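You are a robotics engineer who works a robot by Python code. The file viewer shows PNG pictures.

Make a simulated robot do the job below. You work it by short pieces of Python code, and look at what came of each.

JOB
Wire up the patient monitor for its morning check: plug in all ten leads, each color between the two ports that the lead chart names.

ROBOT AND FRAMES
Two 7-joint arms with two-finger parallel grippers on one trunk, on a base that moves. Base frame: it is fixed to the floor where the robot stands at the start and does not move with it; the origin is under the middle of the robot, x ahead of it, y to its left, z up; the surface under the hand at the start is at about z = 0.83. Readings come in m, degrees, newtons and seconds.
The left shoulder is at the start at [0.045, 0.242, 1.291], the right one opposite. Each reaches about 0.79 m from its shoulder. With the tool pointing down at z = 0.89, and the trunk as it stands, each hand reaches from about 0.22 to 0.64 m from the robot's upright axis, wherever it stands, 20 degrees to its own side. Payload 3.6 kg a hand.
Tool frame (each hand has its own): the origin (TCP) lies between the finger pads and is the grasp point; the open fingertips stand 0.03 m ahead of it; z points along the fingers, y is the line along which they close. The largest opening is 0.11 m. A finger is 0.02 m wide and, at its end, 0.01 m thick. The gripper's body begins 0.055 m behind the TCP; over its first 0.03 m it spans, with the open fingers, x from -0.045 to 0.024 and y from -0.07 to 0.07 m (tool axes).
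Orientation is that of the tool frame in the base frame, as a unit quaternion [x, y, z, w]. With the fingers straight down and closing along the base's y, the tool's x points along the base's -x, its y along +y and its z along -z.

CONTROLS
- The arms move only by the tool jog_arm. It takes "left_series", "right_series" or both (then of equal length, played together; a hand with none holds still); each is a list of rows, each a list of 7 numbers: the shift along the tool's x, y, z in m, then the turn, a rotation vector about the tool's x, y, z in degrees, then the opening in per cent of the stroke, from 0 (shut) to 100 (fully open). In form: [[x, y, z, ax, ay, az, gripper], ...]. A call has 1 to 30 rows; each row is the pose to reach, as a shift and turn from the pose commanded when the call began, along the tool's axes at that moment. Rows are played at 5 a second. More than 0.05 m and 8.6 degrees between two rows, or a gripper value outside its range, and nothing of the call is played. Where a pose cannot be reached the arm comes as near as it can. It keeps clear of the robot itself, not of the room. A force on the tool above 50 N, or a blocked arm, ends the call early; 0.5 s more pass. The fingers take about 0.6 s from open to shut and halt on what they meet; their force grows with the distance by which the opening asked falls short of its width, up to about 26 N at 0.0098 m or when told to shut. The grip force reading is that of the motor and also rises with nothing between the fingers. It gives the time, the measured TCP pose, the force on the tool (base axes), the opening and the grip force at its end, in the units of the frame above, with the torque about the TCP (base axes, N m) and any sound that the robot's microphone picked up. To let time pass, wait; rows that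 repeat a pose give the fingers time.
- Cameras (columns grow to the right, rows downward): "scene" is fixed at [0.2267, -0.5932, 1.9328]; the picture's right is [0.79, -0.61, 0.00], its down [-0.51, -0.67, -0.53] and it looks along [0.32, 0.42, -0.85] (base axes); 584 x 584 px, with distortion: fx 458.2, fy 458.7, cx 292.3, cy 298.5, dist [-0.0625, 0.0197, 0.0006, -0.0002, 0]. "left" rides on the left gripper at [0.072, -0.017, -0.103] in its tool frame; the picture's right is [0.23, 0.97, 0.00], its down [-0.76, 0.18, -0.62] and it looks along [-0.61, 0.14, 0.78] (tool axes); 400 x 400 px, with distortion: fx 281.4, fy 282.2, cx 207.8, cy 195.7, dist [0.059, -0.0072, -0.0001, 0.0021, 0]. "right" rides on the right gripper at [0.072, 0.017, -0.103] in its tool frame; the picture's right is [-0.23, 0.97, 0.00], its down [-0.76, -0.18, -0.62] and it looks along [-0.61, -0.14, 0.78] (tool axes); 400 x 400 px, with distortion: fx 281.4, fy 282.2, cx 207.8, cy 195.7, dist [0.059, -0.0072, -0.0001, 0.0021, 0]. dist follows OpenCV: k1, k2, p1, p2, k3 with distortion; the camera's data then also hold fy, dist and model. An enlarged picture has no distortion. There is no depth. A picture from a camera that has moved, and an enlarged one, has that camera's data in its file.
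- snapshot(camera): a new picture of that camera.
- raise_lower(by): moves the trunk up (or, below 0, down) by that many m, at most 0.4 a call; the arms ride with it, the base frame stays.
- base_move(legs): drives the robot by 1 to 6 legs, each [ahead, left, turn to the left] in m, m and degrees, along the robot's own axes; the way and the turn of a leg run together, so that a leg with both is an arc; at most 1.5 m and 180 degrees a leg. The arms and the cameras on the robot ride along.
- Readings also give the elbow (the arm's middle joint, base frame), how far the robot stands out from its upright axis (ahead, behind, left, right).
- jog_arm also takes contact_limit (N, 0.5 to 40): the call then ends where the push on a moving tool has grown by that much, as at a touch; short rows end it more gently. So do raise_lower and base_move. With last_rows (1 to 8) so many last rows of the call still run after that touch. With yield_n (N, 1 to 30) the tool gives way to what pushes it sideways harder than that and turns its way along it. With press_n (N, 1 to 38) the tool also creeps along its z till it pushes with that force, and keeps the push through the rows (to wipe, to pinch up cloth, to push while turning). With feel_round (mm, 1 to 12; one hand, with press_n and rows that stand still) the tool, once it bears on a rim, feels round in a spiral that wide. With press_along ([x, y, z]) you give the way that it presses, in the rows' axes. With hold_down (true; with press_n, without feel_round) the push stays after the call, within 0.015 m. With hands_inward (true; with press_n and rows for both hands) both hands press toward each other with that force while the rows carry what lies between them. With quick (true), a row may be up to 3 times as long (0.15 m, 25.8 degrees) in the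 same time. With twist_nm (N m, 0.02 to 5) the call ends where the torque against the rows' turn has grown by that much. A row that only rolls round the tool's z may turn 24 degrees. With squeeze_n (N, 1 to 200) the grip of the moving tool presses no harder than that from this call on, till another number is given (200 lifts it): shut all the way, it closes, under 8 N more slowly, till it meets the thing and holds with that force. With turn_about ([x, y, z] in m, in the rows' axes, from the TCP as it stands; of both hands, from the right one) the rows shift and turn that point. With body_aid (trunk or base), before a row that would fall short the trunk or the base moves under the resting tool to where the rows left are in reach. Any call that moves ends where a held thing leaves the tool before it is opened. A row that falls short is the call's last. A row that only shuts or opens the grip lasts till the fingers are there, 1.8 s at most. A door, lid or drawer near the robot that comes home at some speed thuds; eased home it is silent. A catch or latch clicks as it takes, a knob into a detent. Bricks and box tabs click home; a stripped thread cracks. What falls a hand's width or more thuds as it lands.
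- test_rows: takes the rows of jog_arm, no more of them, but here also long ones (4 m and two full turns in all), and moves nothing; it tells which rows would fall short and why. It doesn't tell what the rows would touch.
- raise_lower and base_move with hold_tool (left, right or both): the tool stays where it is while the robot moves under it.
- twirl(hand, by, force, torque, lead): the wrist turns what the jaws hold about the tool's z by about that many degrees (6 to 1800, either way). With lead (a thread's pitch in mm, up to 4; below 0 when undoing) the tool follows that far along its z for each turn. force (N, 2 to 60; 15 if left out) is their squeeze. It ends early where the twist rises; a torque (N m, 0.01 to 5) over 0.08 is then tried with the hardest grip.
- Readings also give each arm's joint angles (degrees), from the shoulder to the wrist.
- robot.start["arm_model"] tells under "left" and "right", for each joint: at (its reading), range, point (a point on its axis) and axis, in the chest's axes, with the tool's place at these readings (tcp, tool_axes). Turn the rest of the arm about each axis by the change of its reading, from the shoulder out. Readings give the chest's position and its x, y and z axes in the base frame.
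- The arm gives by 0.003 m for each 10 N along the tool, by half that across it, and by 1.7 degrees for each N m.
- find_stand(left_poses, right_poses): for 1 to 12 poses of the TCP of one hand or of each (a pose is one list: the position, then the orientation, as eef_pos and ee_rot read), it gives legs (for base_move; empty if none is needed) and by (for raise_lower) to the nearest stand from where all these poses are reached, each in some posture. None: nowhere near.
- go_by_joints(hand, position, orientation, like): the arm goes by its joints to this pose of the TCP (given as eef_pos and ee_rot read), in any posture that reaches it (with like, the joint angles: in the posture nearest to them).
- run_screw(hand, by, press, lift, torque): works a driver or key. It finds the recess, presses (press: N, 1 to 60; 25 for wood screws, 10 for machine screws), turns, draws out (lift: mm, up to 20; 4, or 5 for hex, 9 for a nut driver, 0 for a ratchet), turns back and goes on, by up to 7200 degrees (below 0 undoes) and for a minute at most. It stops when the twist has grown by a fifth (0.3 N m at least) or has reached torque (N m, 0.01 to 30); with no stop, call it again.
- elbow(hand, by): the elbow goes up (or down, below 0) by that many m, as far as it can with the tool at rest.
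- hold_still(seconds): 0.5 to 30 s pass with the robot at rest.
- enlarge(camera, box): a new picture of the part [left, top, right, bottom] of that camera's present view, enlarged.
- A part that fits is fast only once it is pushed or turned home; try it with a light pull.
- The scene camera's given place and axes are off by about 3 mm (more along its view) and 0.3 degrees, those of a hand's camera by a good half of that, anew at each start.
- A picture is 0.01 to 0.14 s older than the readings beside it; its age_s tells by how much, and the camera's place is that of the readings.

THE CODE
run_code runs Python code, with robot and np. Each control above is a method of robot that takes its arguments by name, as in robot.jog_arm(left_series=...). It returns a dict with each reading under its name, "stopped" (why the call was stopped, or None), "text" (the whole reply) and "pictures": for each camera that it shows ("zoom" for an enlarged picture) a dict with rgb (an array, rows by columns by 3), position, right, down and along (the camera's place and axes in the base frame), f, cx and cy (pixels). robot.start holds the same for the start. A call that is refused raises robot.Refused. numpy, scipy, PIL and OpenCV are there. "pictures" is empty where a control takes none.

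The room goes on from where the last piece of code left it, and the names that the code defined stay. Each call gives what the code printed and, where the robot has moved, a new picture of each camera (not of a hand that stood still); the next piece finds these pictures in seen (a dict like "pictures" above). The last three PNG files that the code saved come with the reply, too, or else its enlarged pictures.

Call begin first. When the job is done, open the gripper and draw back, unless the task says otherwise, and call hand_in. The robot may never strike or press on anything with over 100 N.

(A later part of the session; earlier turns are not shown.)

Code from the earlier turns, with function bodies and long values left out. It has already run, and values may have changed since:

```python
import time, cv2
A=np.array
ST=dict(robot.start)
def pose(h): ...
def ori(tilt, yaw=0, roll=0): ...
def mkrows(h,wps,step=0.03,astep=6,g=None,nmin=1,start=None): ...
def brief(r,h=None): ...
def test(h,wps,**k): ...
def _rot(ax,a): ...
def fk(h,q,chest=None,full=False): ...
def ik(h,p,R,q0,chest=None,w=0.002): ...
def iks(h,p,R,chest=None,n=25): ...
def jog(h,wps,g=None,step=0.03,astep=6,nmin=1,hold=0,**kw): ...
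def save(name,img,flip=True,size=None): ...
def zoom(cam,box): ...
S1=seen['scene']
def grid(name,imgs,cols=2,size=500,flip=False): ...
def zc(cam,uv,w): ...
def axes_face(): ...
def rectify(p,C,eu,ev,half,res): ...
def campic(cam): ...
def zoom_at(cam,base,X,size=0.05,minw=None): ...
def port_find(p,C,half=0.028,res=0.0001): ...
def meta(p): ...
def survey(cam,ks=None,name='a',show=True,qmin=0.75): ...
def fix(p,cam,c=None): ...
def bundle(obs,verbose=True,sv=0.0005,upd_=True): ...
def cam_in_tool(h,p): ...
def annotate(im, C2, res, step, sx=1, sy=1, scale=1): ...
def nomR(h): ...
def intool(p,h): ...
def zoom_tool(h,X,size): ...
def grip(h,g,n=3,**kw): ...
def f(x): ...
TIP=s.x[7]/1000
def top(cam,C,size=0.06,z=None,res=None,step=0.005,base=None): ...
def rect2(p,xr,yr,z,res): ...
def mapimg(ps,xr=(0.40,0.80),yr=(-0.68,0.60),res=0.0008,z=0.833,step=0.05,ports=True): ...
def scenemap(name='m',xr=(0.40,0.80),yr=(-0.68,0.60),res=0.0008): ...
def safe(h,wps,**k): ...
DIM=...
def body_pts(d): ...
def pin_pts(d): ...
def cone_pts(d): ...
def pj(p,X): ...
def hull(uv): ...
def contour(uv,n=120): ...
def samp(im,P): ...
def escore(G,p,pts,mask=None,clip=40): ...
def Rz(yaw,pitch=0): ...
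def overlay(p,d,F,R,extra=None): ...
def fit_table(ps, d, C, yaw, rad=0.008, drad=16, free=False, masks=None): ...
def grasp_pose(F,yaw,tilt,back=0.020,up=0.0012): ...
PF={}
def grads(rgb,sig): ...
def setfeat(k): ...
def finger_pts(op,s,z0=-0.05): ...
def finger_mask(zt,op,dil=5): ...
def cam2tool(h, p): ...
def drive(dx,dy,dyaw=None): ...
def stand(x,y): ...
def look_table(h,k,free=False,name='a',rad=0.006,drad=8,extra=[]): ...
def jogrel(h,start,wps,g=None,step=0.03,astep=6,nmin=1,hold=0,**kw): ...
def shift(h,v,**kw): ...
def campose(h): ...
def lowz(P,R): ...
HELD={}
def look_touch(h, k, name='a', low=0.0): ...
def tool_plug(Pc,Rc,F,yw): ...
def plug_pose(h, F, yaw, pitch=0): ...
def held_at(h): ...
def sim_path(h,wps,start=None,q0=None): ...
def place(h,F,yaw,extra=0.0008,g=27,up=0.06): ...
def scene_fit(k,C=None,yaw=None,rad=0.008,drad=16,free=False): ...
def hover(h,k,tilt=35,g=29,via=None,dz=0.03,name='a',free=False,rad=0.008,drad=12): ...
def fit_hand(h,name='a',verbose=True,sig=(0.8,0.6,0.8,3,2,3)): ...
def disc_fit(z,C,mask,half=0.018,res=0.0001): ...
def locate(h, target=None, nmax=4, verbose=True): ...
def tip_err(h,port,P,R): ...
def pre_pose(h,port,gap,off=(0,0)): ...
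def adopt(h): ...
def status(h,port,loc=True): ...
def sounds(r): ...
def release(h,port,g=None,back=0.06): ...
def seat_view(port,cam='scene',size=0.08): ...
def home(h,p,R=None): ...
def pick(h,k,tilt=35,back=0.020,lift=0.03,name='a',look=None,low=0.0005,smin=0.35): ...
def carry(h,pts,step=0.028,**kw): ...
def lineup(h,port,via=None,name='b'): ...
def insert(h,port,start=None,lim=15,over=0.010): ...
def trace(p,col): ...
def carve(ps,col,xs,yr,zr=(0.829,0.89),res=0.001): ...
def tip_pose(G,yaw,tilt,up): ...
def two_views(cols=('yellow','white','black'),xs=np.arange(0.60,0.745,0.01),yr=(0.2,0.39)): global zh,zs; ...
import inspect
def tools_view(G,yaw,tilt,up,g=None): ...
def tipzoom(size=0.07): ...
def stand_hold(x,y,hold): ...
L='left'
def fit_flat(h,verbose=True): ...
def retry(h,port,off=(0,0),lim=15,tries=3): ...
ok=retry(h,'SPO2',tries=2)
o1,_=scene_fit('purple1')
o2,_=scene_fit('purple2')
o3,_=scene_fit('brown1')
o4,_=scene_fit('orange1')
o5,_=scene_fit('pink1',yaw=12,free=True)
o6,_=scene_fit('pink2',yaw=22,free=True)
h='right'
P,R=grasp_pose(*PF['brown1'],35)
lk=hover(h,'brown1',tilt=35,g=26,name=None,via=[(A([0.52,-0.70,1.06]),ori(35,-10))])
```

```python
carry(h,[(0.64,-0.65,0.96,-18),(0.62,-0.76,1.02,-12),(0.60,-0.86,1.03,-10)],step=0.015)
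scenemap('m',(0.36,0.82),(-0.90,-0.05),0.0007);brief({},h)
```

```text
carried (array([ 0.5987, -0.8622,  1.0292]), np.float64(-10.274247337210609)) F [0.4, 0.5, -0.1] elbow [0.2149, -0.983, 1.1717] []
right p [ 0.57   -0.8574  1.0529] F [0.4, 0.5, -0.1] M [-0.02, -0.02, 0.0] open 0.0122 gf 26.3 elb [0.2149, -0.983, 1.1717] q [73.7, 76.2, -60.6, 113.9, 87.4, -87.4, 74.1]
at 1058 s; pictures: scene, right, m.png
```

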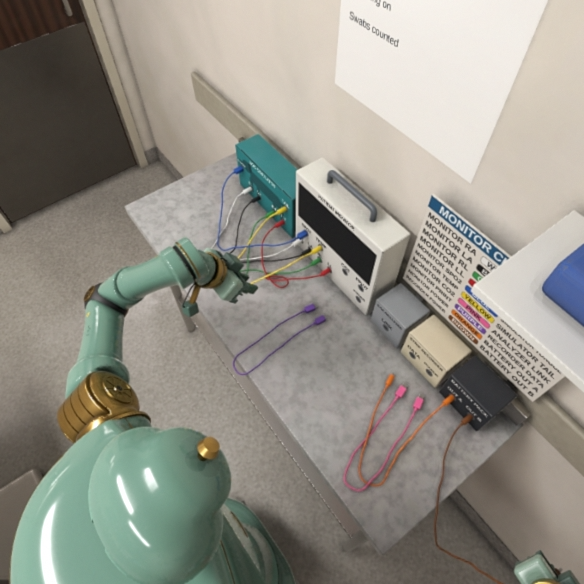

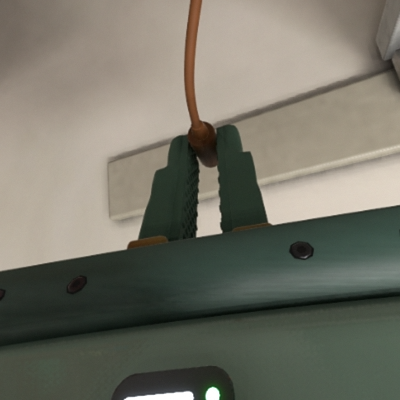

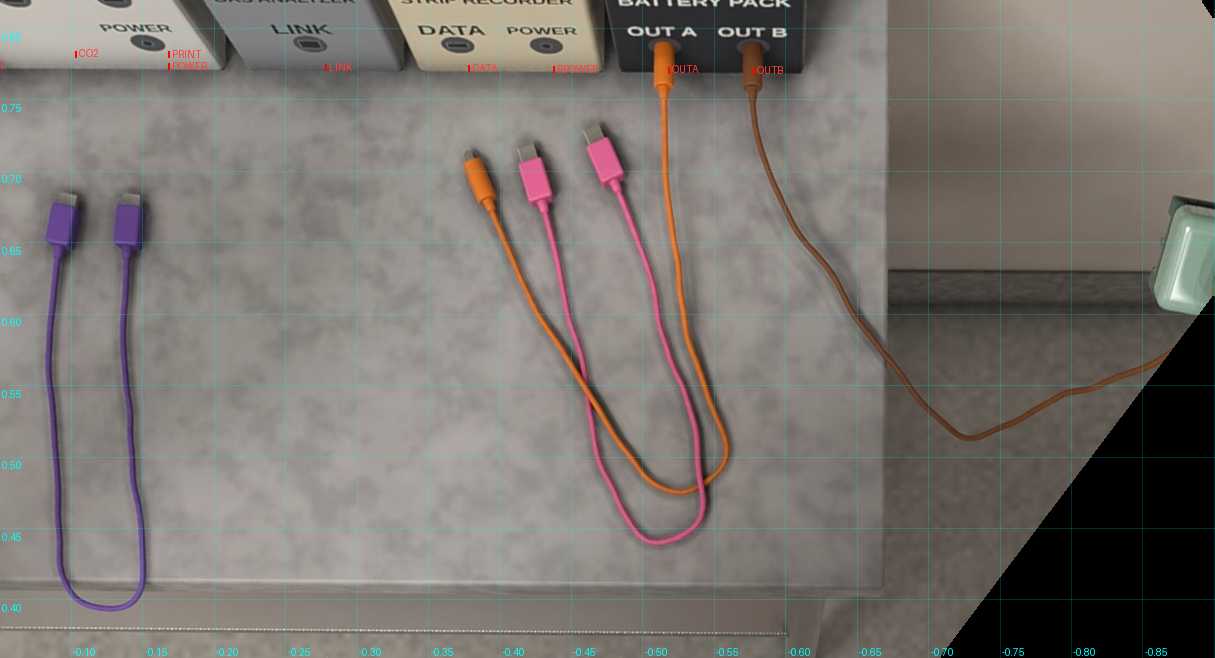

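```python
P,R=grasp_pose(*PF['orange1'],35)
wps=[(A([0.60,-0.22,1.05]),ori(35,10)),(P+[0,0,0.08],R),(P,R)]
sim_path(L,wps);print(test(L,wps));print(robot.start['arm_model']['left'].keys() if isinstance(robot.start['arm_model']['left'],dict) else robot.start['arm_model']['left'])
print(robot.start['arm_model']['left'])
```

```text
[ 0.6  -0.22  1.05] [  89.   48.  -78.  114.   87. -106.  107.] 0.0 elbow [0.35 0.01 1.17]
[ 0.6778 -0.3924  0.9407] [  77.    6.  -76.   70.   66. -107.  117.] 0.0 elbow [ 0.41 -0.2   1.09]
[ 0.6778 -0.3924  0.8607] [ 66.   3. -71.  62.  50. -97. 109.] 0.0 elbow [ 0.39 -0.22  1.04]
every row is in reach
dict_keys(['at', 'range', 'point', 'axis', 'slides', 'tcp', 'tool_axes'])
{'at': [129.21, 46.07, -97.12, 107.52, 162.43, -124.56, 106.14], 'range': [[-66.0, 170.0], [-23.0, 147.0], [-147.0, 147.0], [2.0, 144.0], [-164.0, 164.0], [-164.0, 164.0], [-172.0, 172.0]], 'point': [[0.0194, 0.1736, 0.0002], [0.0194, 0.2416, 0.0002], [0.0697, 0.3091, 0.0413], [0.2055, 0.4463, 0.1476], [0.2666, 0.3798, 0.182], [0.3529, 0.2087, 0.2226], [0.3568, 0.2087, 0.1678]], 'axis': [[0.0, -1.0, 0.0], [-0.6326, 0.0, 0.7745], [-0.5373, -0.7202, -0.4389], [0.5585, 0.086, -0.825], [-0.4409, 0.8733, -0.2074], [-0.8653, 0.2404, 0.4399], [-0.0708, 0.0005, 0.9975]], 'slides': [False, False, False, False, False, False, False], 'tcp': [0.3664, 0.2086, 0.0331], 'tool_axes': [[-0.9975, -0.0008, -0.0708], [-0.0007, 1.0, -0.0006], [0.0708, -0.0005, -0.9975]]}
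at 1058 s; pictures: scene
```

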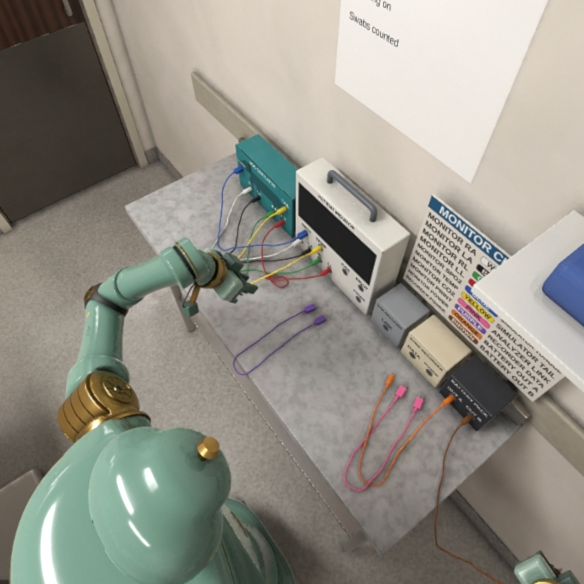

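```python
home(L,(0.52,-0.15,1.10))
lk=hover(L,'orange1',tilt=35,g=24,name=None,via=[(A([0.60,-0.30,1.03]),ori(35,15))])
pick(L,'orange1',tilt=35,look=lk,lift=0.025);brief({},L)
```

```text
left p [ 0.521  -0.1507  1.0981] F [-0.2, -0.5, -0.8] M [-0.03, 0.03, -0.02] open 0.0242 gf 0.1 elb [0.2448, 0.0827, 1.1953] q [91.5, 70.3, -71.1, 130.5, 97.7, -100.0, 89.9]
orange1 F [ 0.7045 -0.3819  0.8368] yaw 22.3 score 0.83 moved [ 0.2 -0.5  0. ] cam-tcp [-1.2 -0.3  0.7] [ 0.04 -0.08 -0.07]
touch low tcp 0.0003 dz -0.0001 [ 0.7038 -0.382   0.8368] 22.5 0.83
open 0.0122 F [0.1, -0.2, 1.6]
in hand orange1 dx,dy,dz,pitch,yaw,roll [-0.14 -0.   -1.23  0.61 -0.32  0.02] score 0.56 open 0.0122
left p [ 0.6787 -0.3924  0.888 ] F [0.2, -0.2, -0.1] M [0.01, 0.03, 0.03] open 0.0122 gf 26.3 elb [0.4115, -0.2001, 1.0968] q [78.5, 5.6, -88.9, 64.8, 65.5, -94.1, 117.7]
at 1071 s; pictures: scene, left, a.png
```

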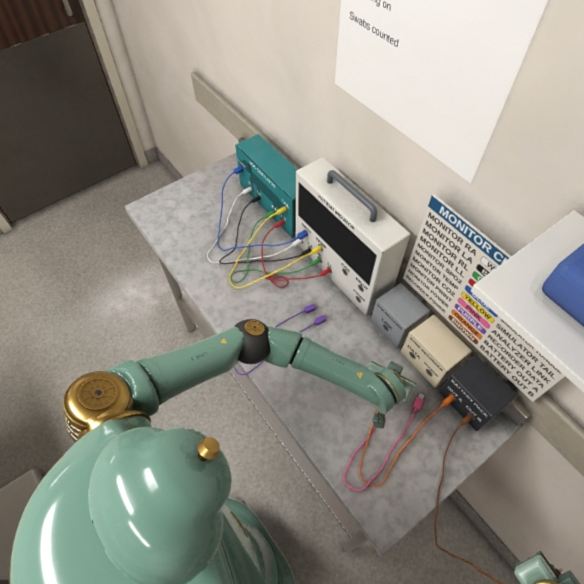

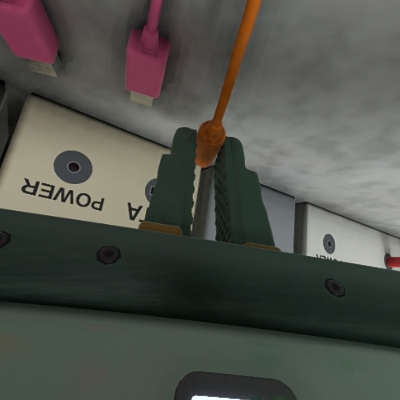

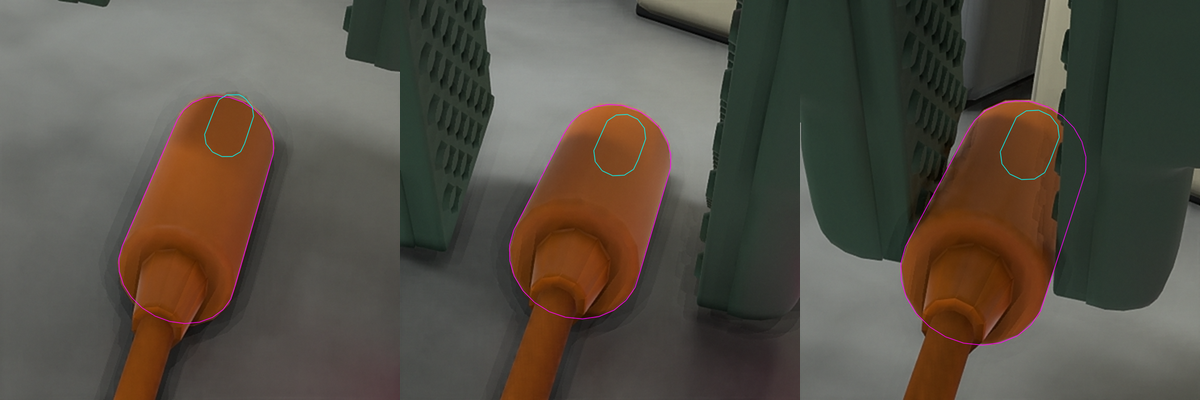

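```python
carry(L,[(0.70,-0.32,0.868,20),(0.70,-0.25,0.872,14)],step=0.01)
scenemap('m',(0.36,0.82),(-0.70,-0.05),0.0007)
carry(L,[(0.71,-0.20,0.885,6),(0.72,-0.17,0.885,0)],step=0.008)
scenemap('n',(0.36,0.82),(-0.70,-0.05),0.0007)
```

```text
carried (array([ 0.7002, -0.2515,  0.8704]), np.float64(13.836485881700535)) F [-0.6, 0.2, 0.0] elbow [0.3825, -0.0654, 1.1062] []
carried (array([ 0.7208, -0.1695,  0.8855]), np.float64(0.07471617988938058)) F [0.4, -0.1, -0.1] elbow [0.348, -0.0066, 1.1232] []
at 1078 s; pictures: scene, left, m.png, n.png
```

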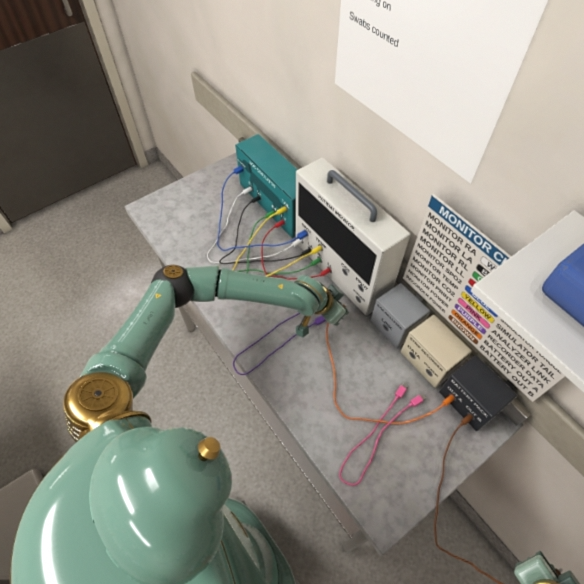

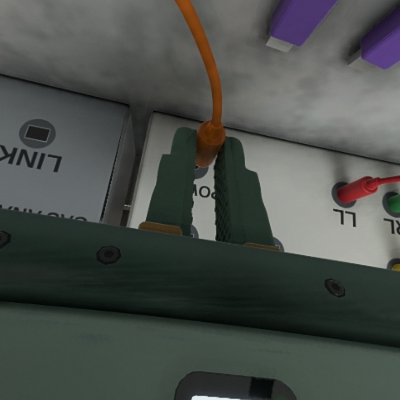

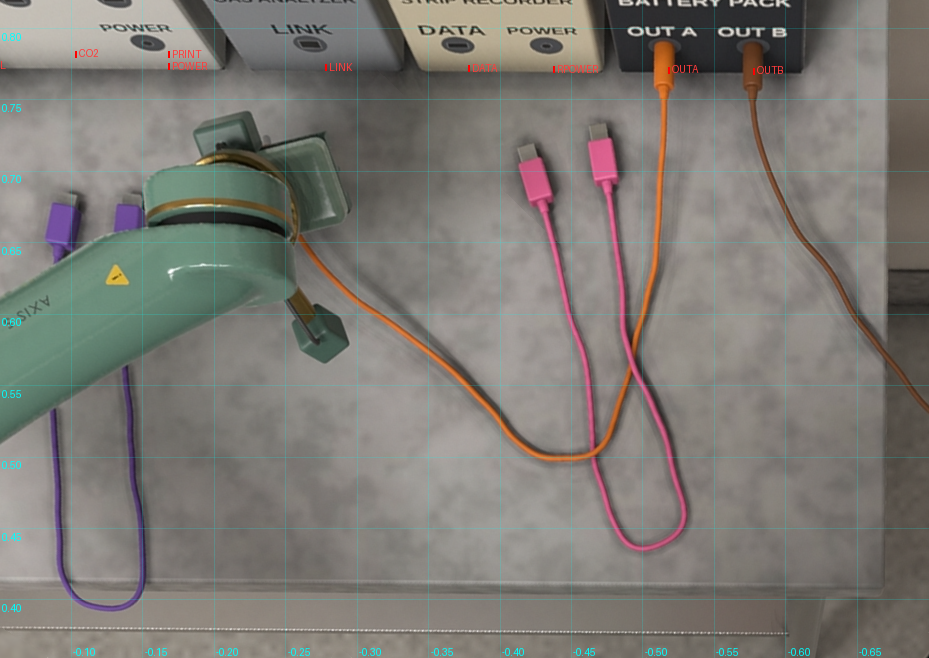

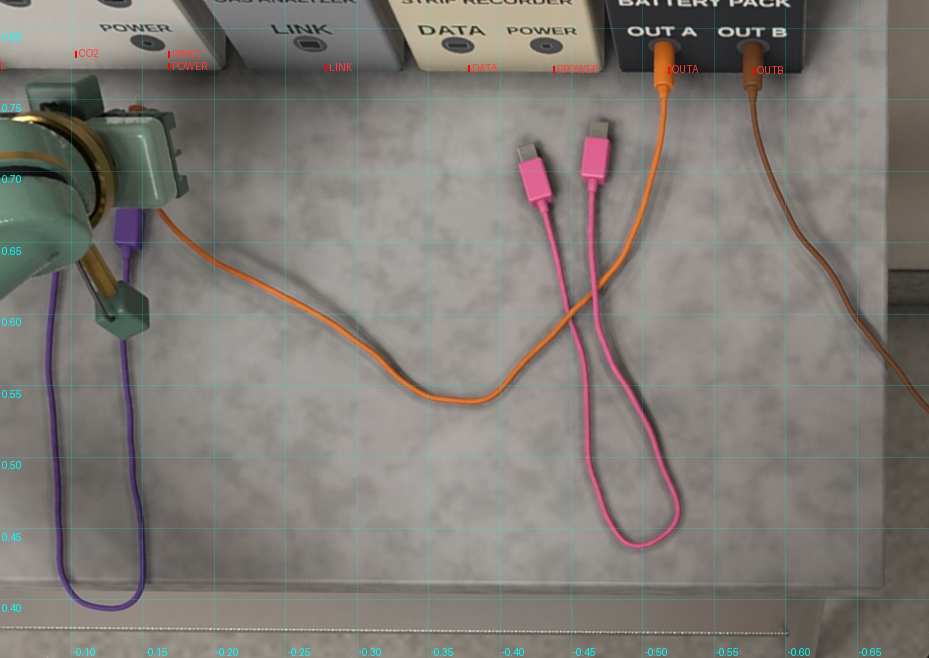

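```python
st=lineup(L,'POWER')
ok=insert(L,'POWER',st)
if not ok: ok=retry(L,'POWER',tries=2)
print(ok)
save('a',zoom_tool(L,HELD[L]['F'],0.05)['rgb'],size=500)
```

```text
locate [('LL', 93, 0.04)] cam shift [ 0.85  0.95 -0.06] true-tcp [-0.14 -0.47  0.07]
(array([-13.7334,   0.781 ,  -1.1637]), array([0.0014, 0.1174, 0.2737]))
tip [-2.94  0.76  0.95] body gap 12.44 ang [ 0.  -0.2 -0.1] n 0 F [0.1, 0.2, 0.1] M [-0.02, -0.01, 0.01] open 0.0122
Traceback (most recent call last):
  File "code135", line 2, in <module>
    ok=insert(L,'POWER',st)
  File "code53", line 18, in insert
    Pt,Rt,e,n=status(h,port);assert n>=1
                                    ^^^^
AssertionError
at 1080 s; pictures: scene, left, b.png
```

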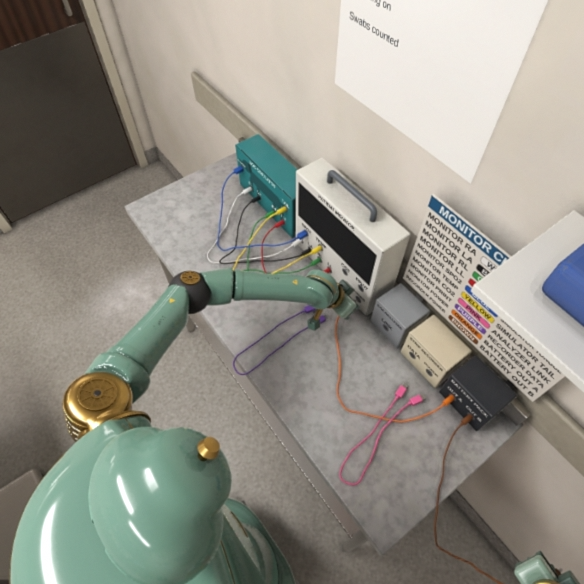

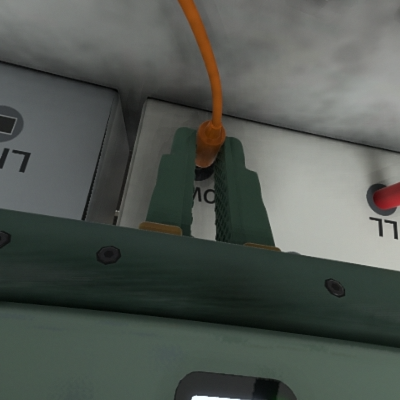

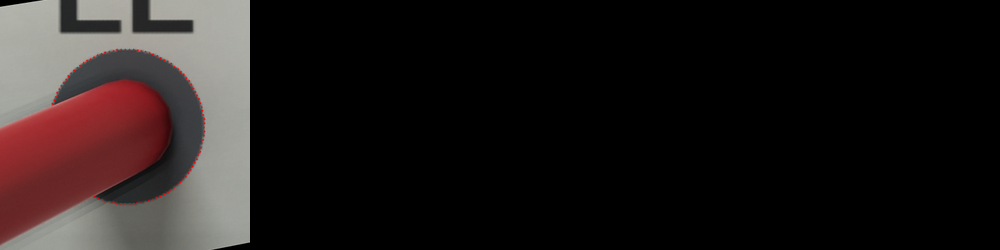

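```python
src=inspect.getsource(locate).replace('20<uv[0]<380','0<uv[0]<400').replace('>0.7:','>0.78:')
LOCSRC=src;exec(src,globals())
Pt,Rt,outs,n=locate(L,'POWER');print(tip_err(L,'POWER',Pt,Rt))
grid('b',outs+[zoom_tool(L,HELD[L]['F'],0.04)['rgb'][::-1,::-1]],cols=3,size=400)
```

```text
locate [('LINK', 61, 0.13), ('LL', 94, 0.08)] cam shift [-0.05  0.65  0.32] true-tcp [-1.27 -0.75 -0.7 ]
(array([-3.6007,  0.7072,  0.7651]), array([ 0.0025, -0.1918, -0.1095]))
at 1080 s; pictures: b.png
```

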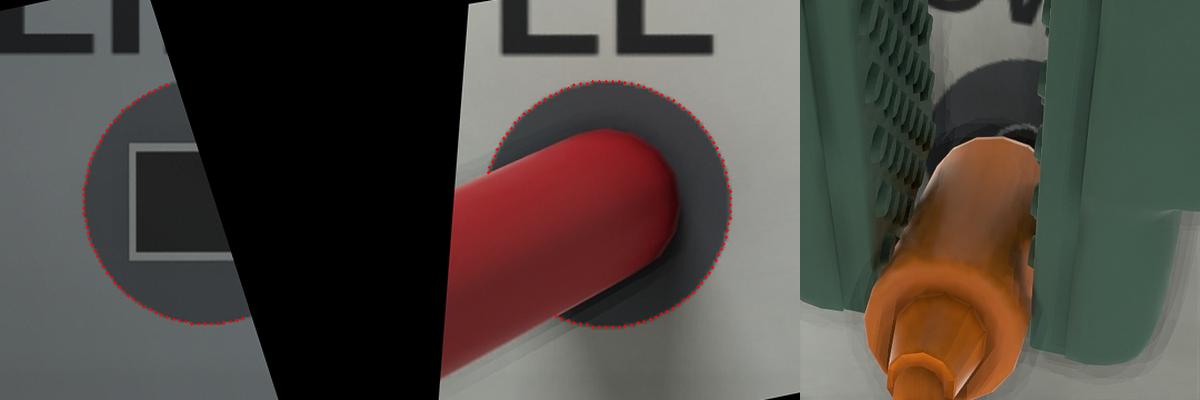

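```python
ok=insert(L,'POWER',(Pt,Rt))
if not ok and status(L,'POWER')[2][0]<2.3: ok=retry(L,'POWER',tries=2)
print(ok)
save('a',zoom_tool(L,HELD[L]['F'],0.05)['rgb'],size=500)
```

```text
tip [-3.93  0.35 -0.5 ] body gap 13.43 ang [ 0.  -0.2 -0.1] n 2 F [0.2, -0.3, -0.7] M [0.0, 0.01, 0.02] open 0.0122
STOPPED: stopped in row 18 (left hand): the force on the tool changed by as much as was asked; the commanded pose now lies on the row's line, as far along as the tool got
tip [ 3.77 -0.01  0.34] body gap 5.73 ang [-0.   0.4  0.2] n 1 F [-3.3, 2.3, 0.9] M [0.05, 0.04, 0.09] open 0.0122
tip [10.6  -0.54 -0.3 ] body gap -1.10 ang [-0.  -0.5  0.4] n 0 F [-15.9, 2.6, 0.4] M [0.09, 0.37, 0.04] open 0.0122
['heard: snap']
True
at 1090 s; pictures: scene, left, a.png
```

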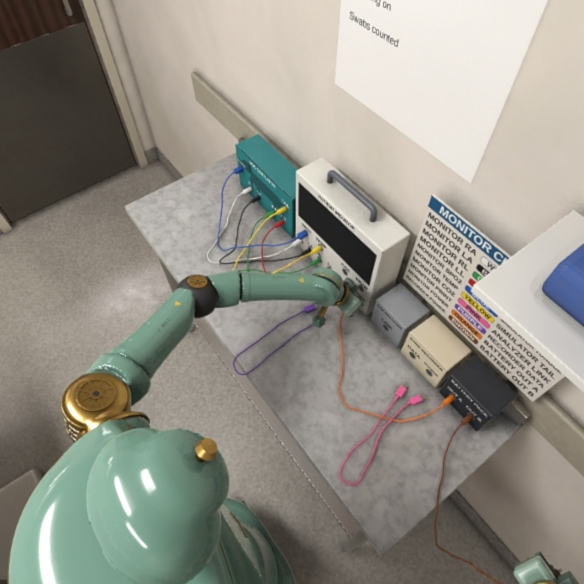

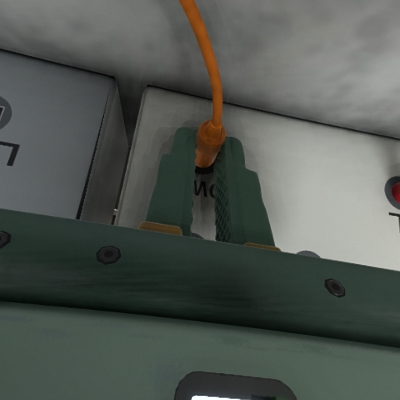

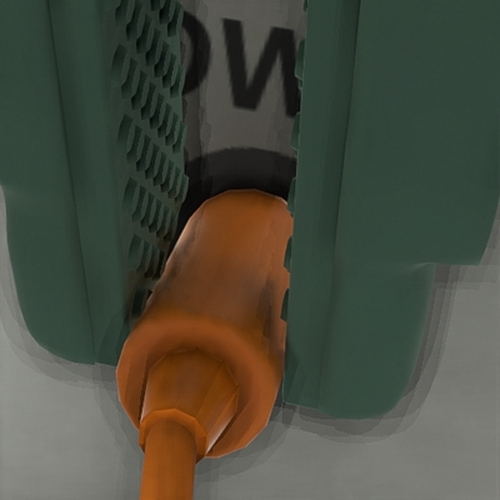

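```python
release(L,'POWER')
safe(L,[(A([0.62,-0.15,1.02]),ori(35,0)),(A([0.53,-0.12,1.08]),ori(35,0))],hold=1)
o5,_=scene_fit('pink1');o6,_=scene_fit('pink2',C=(0.707,-0.466),yaw=-8,rad=0.012)
grid('a',[seat_view('POWER'),o5,o6],cols=3,size=400)
scenemap('m',(0.36,0.82),(-0.70,-0.05),0.0007)
```

```text
released POWER orange1 []
scene pink1 [ 0.7044 -0.4221  0.8362] 16.0 0.86
scene pink2 [ 0.7196 -0.4685  0.8362] -15.6 0.85
at 1097 s; pictures: scene, left, a.png, m.png
```

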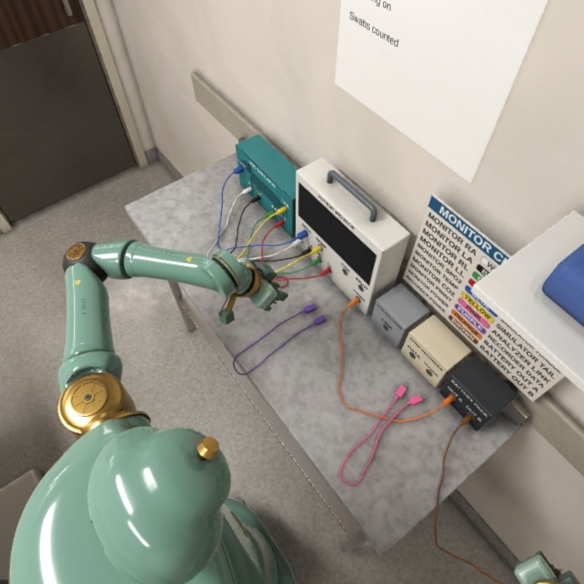

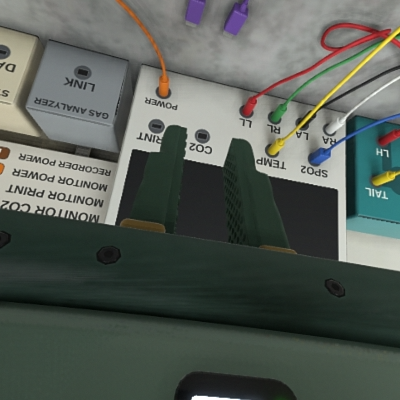

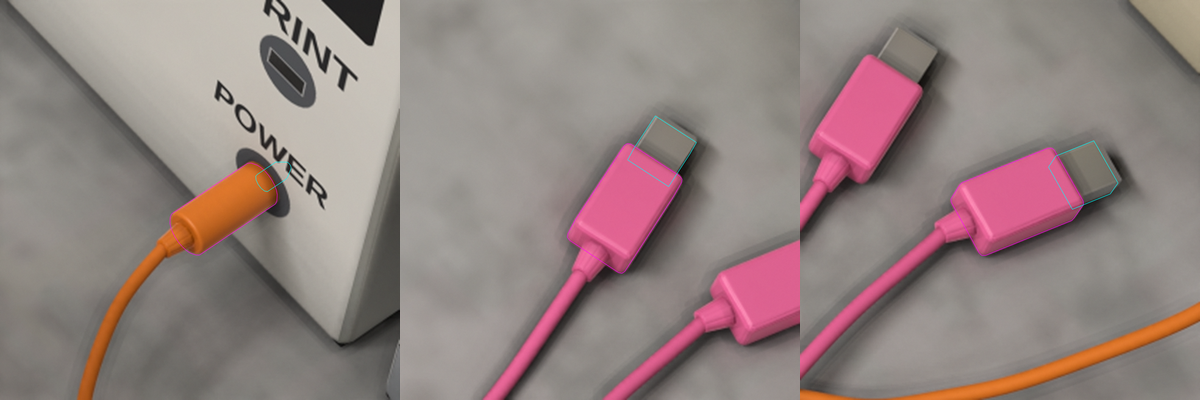

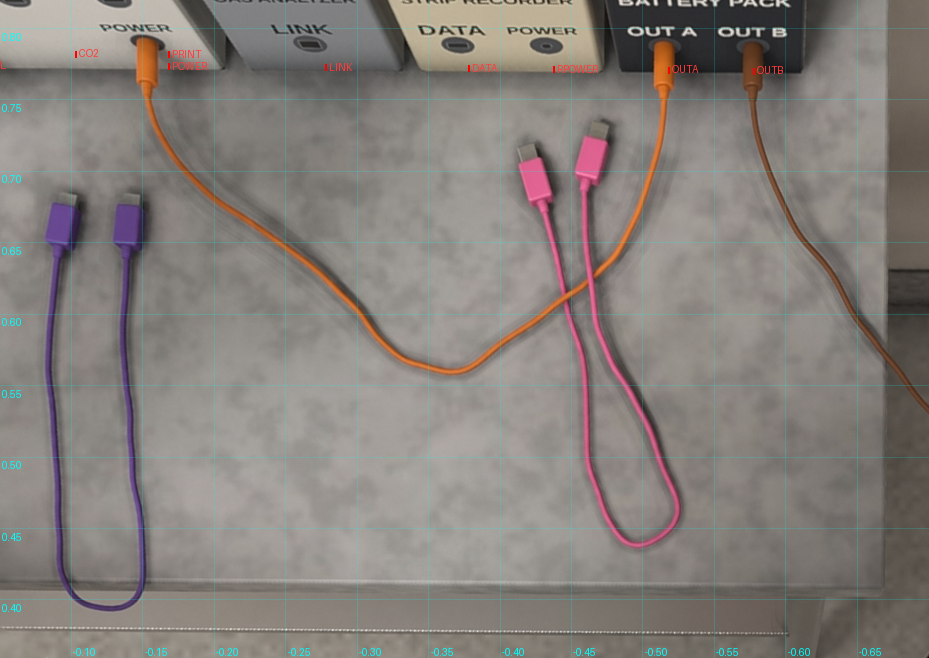

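```python
DIM['flatB']['pin']=0.0118
lk=hover(L,'pink1',tilt=35,g=21.5,name=None,via=[(A([0.60,-0.33,1.03]),ori(35,10))])
pick(L,'pink1',tilt=35,look=lk,lift=0.025,name=None)
grid('a',[lk[3][0],fit_flat(L)],size=600,flip=True);brief({},L)
```

```text
pink1 F [ 0.7031 -0.4238  0.8362] yaw 15.6 score 0.73 moved [-1.3 -1.7  0. ] cam-tcp [-0.9 -1.8  0.5] [ 0.04 -0.09  0.05]
touch low tcp 0.0020 dz 0.0005 [ 0.7037 -0.4232  0.8362] 15.8 0.58
open 0.0162 F [-0.2, -0.4, 0.5]
in hand pink1 dx,dy,dz,pitch,yaw,roll [ 0.06  0.07  0.72  1.66 -0.02  0.01] score 0.56 open 0.0162
left pink1 dx,dy,dz,pitch [0.1  0.07 0.71 1.67] score 0.56 old F [-10.25   0.07  35.66] new F [-10.27   0.07  35.69]
left p [ 0.6758 -0.4308  0.8862] F [-1.1, 0.3, -0.4] M [0.01, -0.03, 0.0] open 0.0162 gf 26.3 elb [0.4163, -0.2197, 1.1091] q [81.6, 1.6, -95.2, 62.4, 67.4, -87.0, 112.7]
at 1108 s; pictures: scene, left, a.png
```

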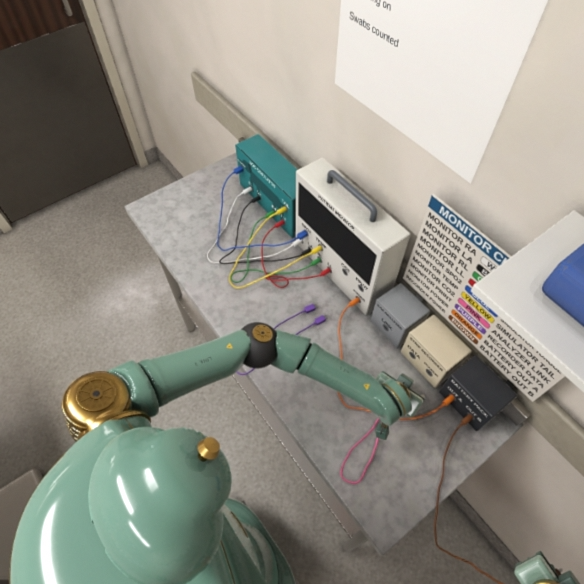

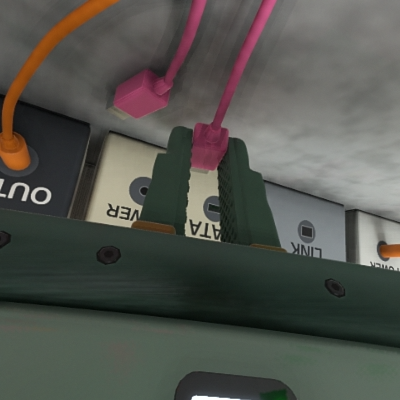

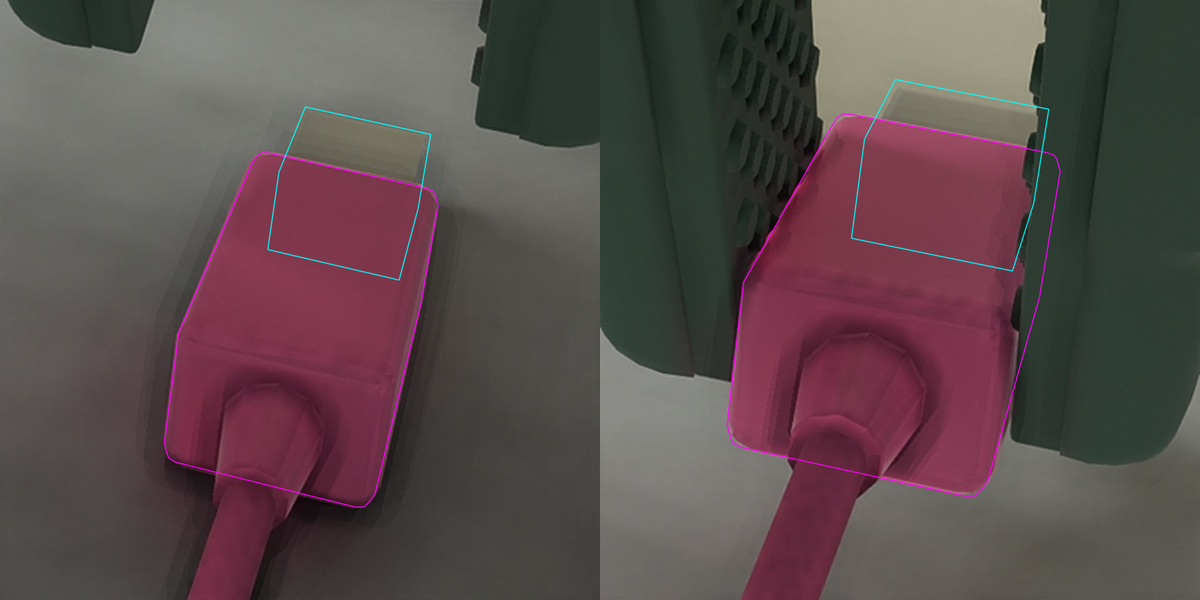

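```python
carry(L,[(0.71,-0.36,0.868,14),(0.72,-0.29,0.88,4)],step=0.01)
st=lineup(L,'LINK')
scenemap('m',(0.36,0.82),(-0.70,-0.05),0.0007)
```

```text
carried (array([ 0.7194, -0.2893,  0.8809]), np.float64(4.2055627344365165)) F [-0.5, -0.6, -0.9] elbow [0.3991, -0.0868, 1.1251] []
locate [('LINK', 37, 0.05), ('DATA', 120, 0.17), ('POWER', 93, 0.24)] cam shift [0.52 0.96 0.82] true-tcp [-0.82 -0.41 -1.75]
(array([-13.1704,   0.5062,  -0.6345]), array([ 0.4128, -0.3059, -0.117 ]))
at 1113 s; pictures: scene, left, b.png, m.png
```

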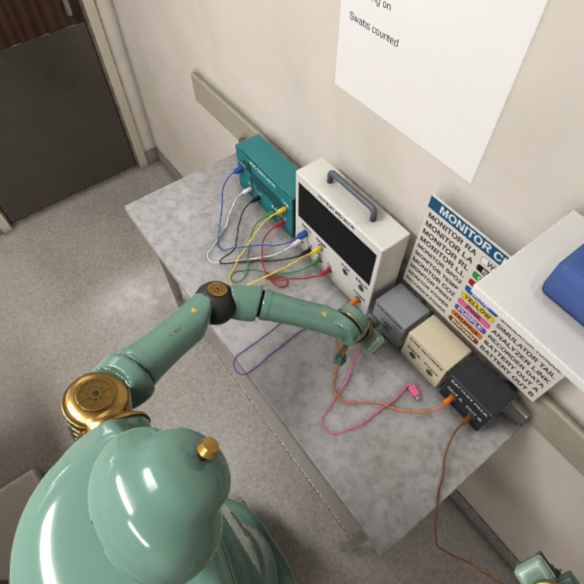

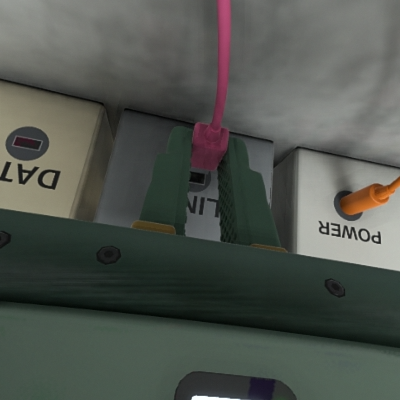

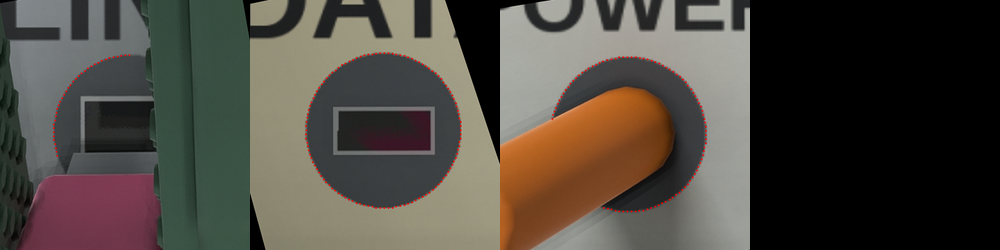

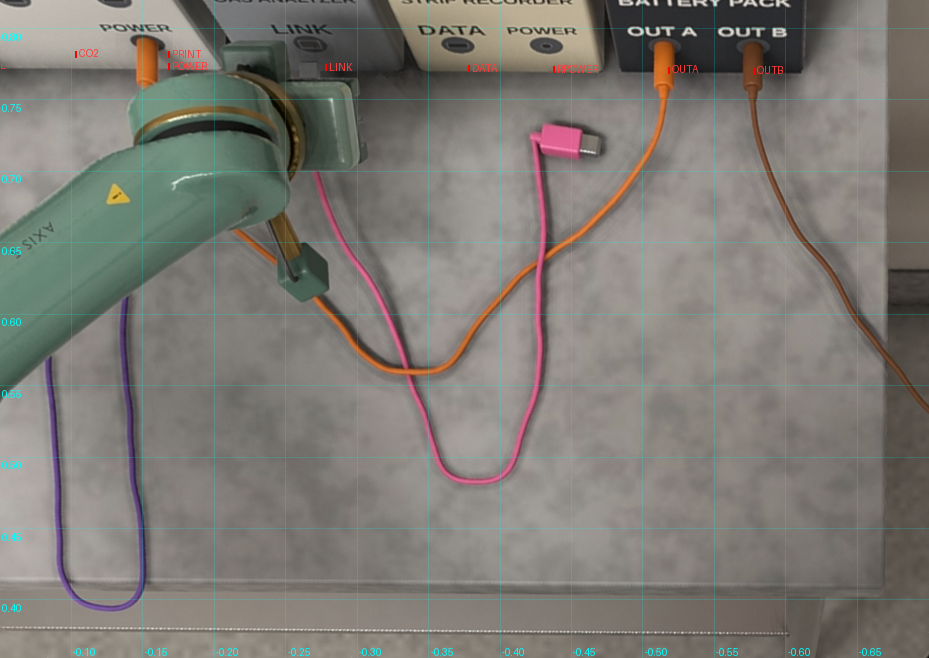

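```python
ok=insert(L,'LINK',st)
if not ok and status(L,'LINK')[2][0]<2.3: ok=retry(L,'LINK',tries=2)
print(ok)
save('a',zoom_tool(L,HELD[L]['F'],0.05)['rgb'],size=500)
```

```text
tip [-3.44  0.18 -0.41] body gap 15.24 ang [-0.1  0.4 -0. ] n 2 F [-0.1, 1.0, -0.9] M [-0.03, 0.01, 0.03] open 0.0161
tip [5.27 0.36 0.37] body gap 6.53 ang [-0.1 -0.2  0.3] n 2 F [-4.1, 0.4, 0.3] M [0.04, 0.07, 0.04] open 0.0161
STOPPED: stopped in row 22 (left hand): the force on the tool changed by as much as was asked; the commanded pose now lies on the row's line, as far along as the tool got
tip [12.7  -0.19  0.21] body gap -0.90 ang [-0.2 -0.4  0.1] n 2 F [-7.0, 1.1, 2.9] M [0.04, 0.03, 0.04] open 0.0161
['heard: snap']
True
at 1123 s; pictures: scene, left, a.png
```

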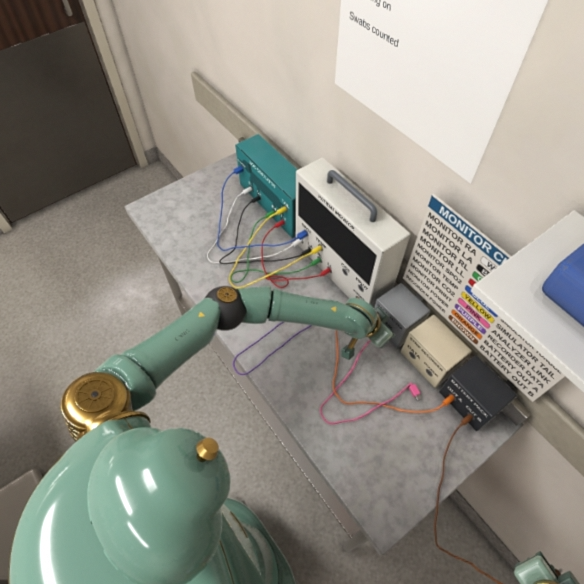

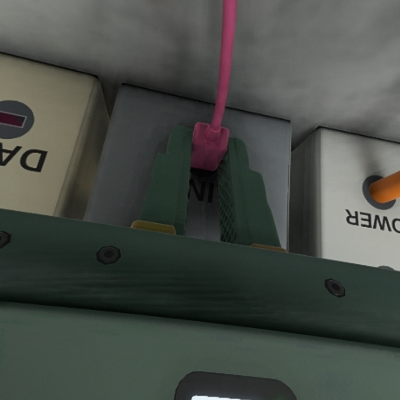

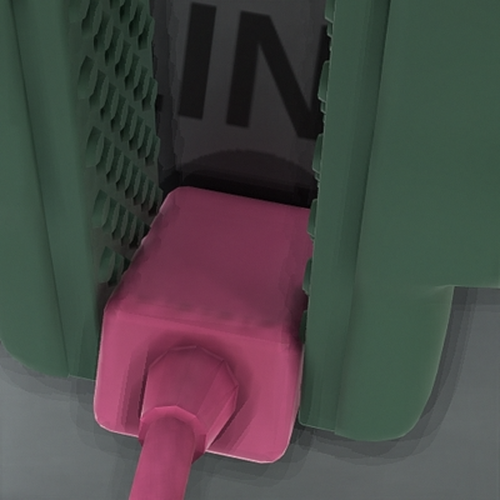

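```python
release(L,'LINK')
safe(L,[(A([0.64,-0.33,0.98]),ori(25,-15))],hold=1,g=40)
o6,_=scene_fit('pink2',C=(0.722,-0.443),yaw=-98,rad=0.012)
zh=fix(zoom_at(L,fix(campic(L),L),(0.68,-0.43,0.84),0.14),L);zs=fix(zoom_at('scene',S1,(0.68,-0.43,0.84),0.16),'scene')
grid('a',[seat_view('LINK'),o6,zh['rgb'][::-1,::-1],zs['rgb']],cols=2,size=500)
scenemap('m',(0.36,0.82),(-0.70,-0.05),0.0007)
```

```text
released LINK pink1 []
scene pink2 [ 0.7186 -0.4562  0.8362] -105.4 0.7
at 1129 s; pictures: scene, left, a.png, m.png
```

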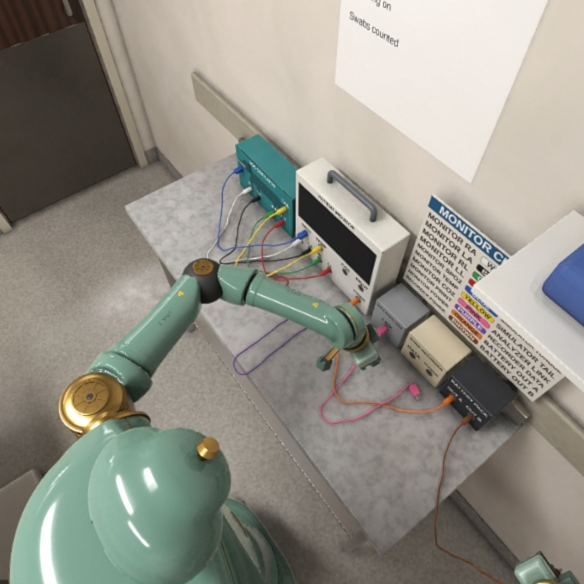

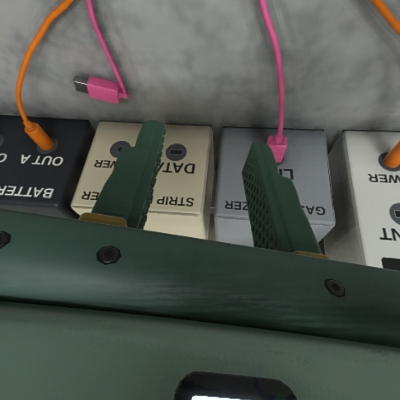

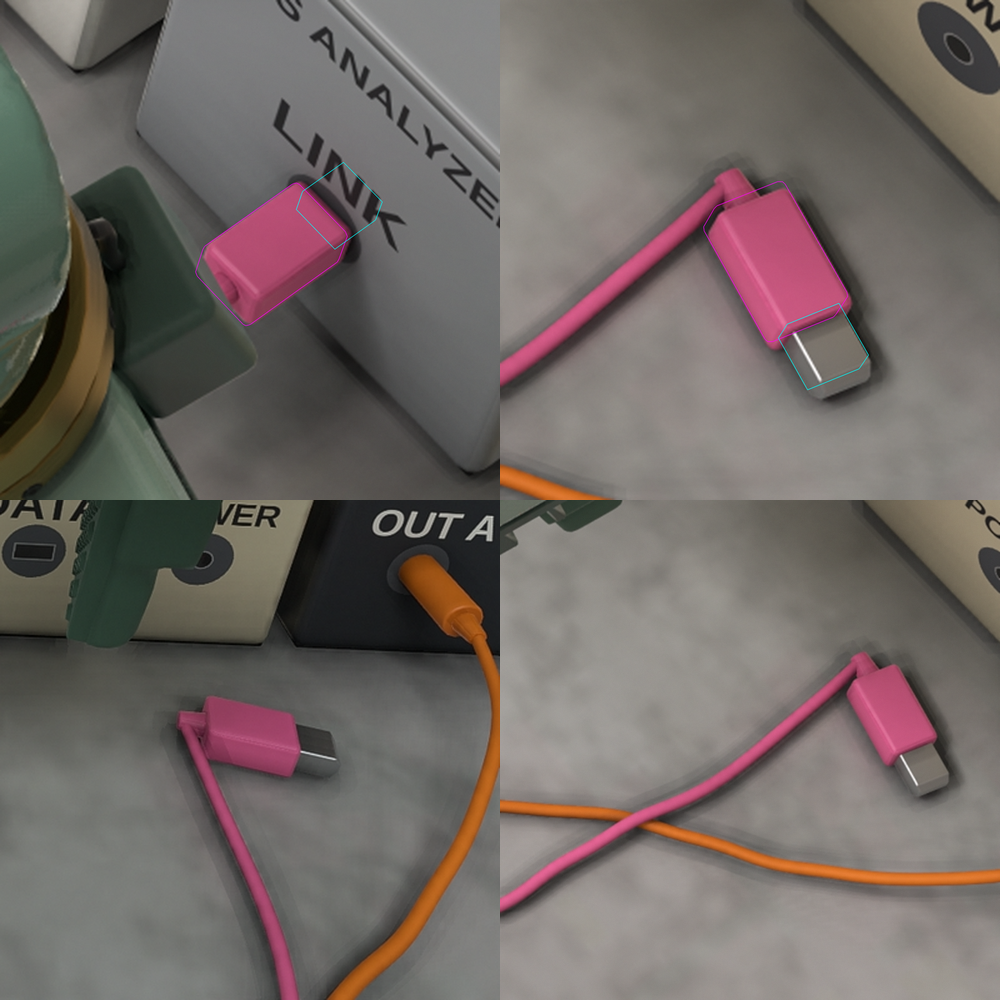

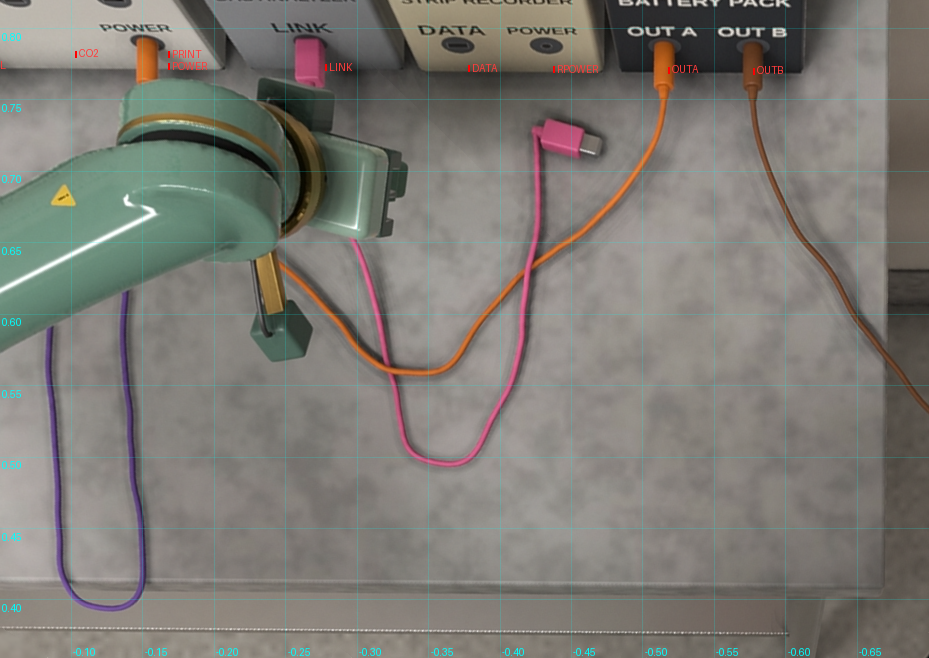

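```python
_trace=trace
def trace(p,col):
    if col in('pink','purple','orange'):
        hsv=cv2.cvtColor(p['rgb'],cv2.COLOR_RGB2HSV).astype(int);H,S,V=hsv[...,0],hsv[...,1],hsv[...,2]
        return {'pink':(H>158)&(H<176)&(S>100),'purple':(H>125)&(H<145)&(S>90),'orange':(H>7)&(H<18)&(S>170)&(V>120)}[col]
    return _trace(p,col)
cv=carve([zh,zs],'pink',np.arange(0.64,0.712,0.01),(-0.44,-0.40));print(cv.T)
G=A([0.688,np.interp(0.688,cv[:,0],cv[:,1])])
safe(L,[tip_pose(G,-3,22,0.07),tip_pose(G,-3,22,0.03)],g=16,hold=1)
Pc,Rc=campose(L);print((Pc-pose(L)[0])*1000)
r=jogrel(L,(Pc,Rc),[tip_pose(G,-3,22,0.014)],step=0.005,hold=1,contact_limit=4)
save('a',zoom_tool(L,A([0,0,TIP]),0.08)['rgb'],size=600)
```

```text
[[ 0.64    0.65    0.66    0.67    0.68    0.69    0.7     0.71  ]
 [-0.4235 -0.4255 -0.427  -0.4275 -0.4315 -0.4315 -0.43   -0.44  ]
 [ 0.8395  0.8395  0.8385  0.8375  0.869   0.8675  0.859   0.851 ]]
[ 0.8164 -0.972   0.638 ]
at 1132 s; pictures: scene, left, a.png
```

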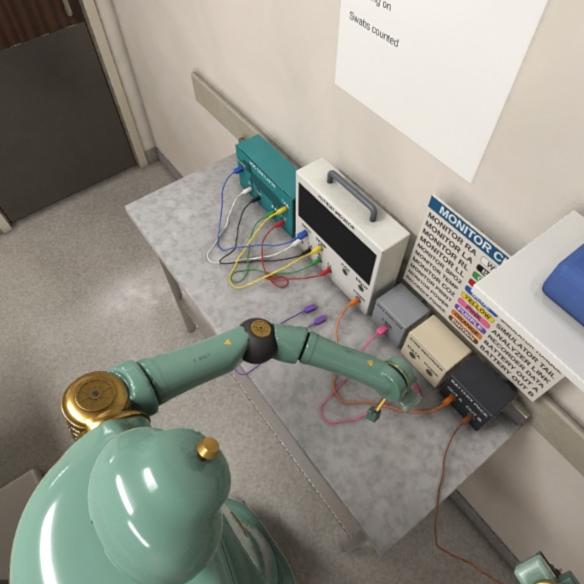

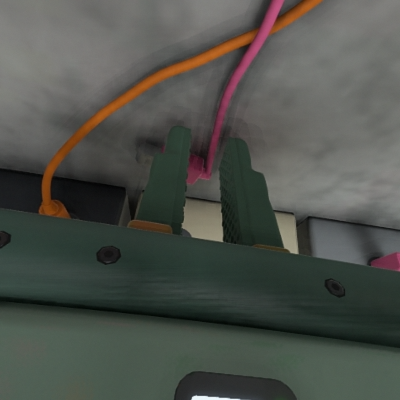

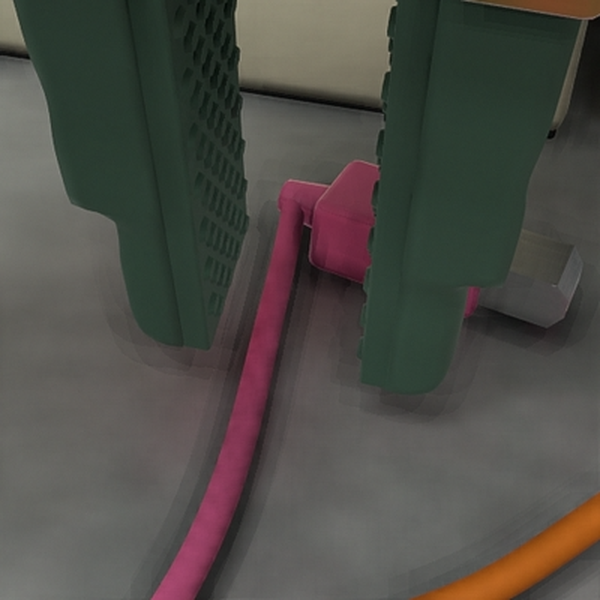

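```python
shift(L,[0,0.003,0],step=0.003)
r=shift(L,[0,0,-0.013],step=0.002,hold=1,contact_limit=3);print(lowz(*pose(L)))
grip(L,0,4);print(ST['left_opening'])
shift(L,[-0.012,0,0.008],step=0.003)
r=shift(L,[-0.040,-0.002,0.006],step=0.003,hold=1,contact_limit=4)
i1=zoom_tool(L,A([0,0,TIP]),0.08)['rgb']
grip(L,8,3);grip(L,16,2)
shift(L,[0,0,0.04],step=0.008)
safe(L,[(A([0.62,-0.36,0.98]),ori(25,-15))],hold=1,g=40)
zh=fix(zoom_at(L,fix(campic(L),L),(0.69,-0.43,0.84),0.10),L);zs=fix(zoom_at('scene',S1,(0.69,-0.43,0.84),0.12),'scene')
grid('a',[i1[::-1,::-1],zh['rgb'][::-1,::-1],zs['rgb']],cols=3,size=450)
scenemap('m',(0.36,0.82),(-0.70,-0.05),0.0007)
```

```text
0.0010037908634121795
0.003
at 1145 s; pictures: scene, left, a.png, m.png
```

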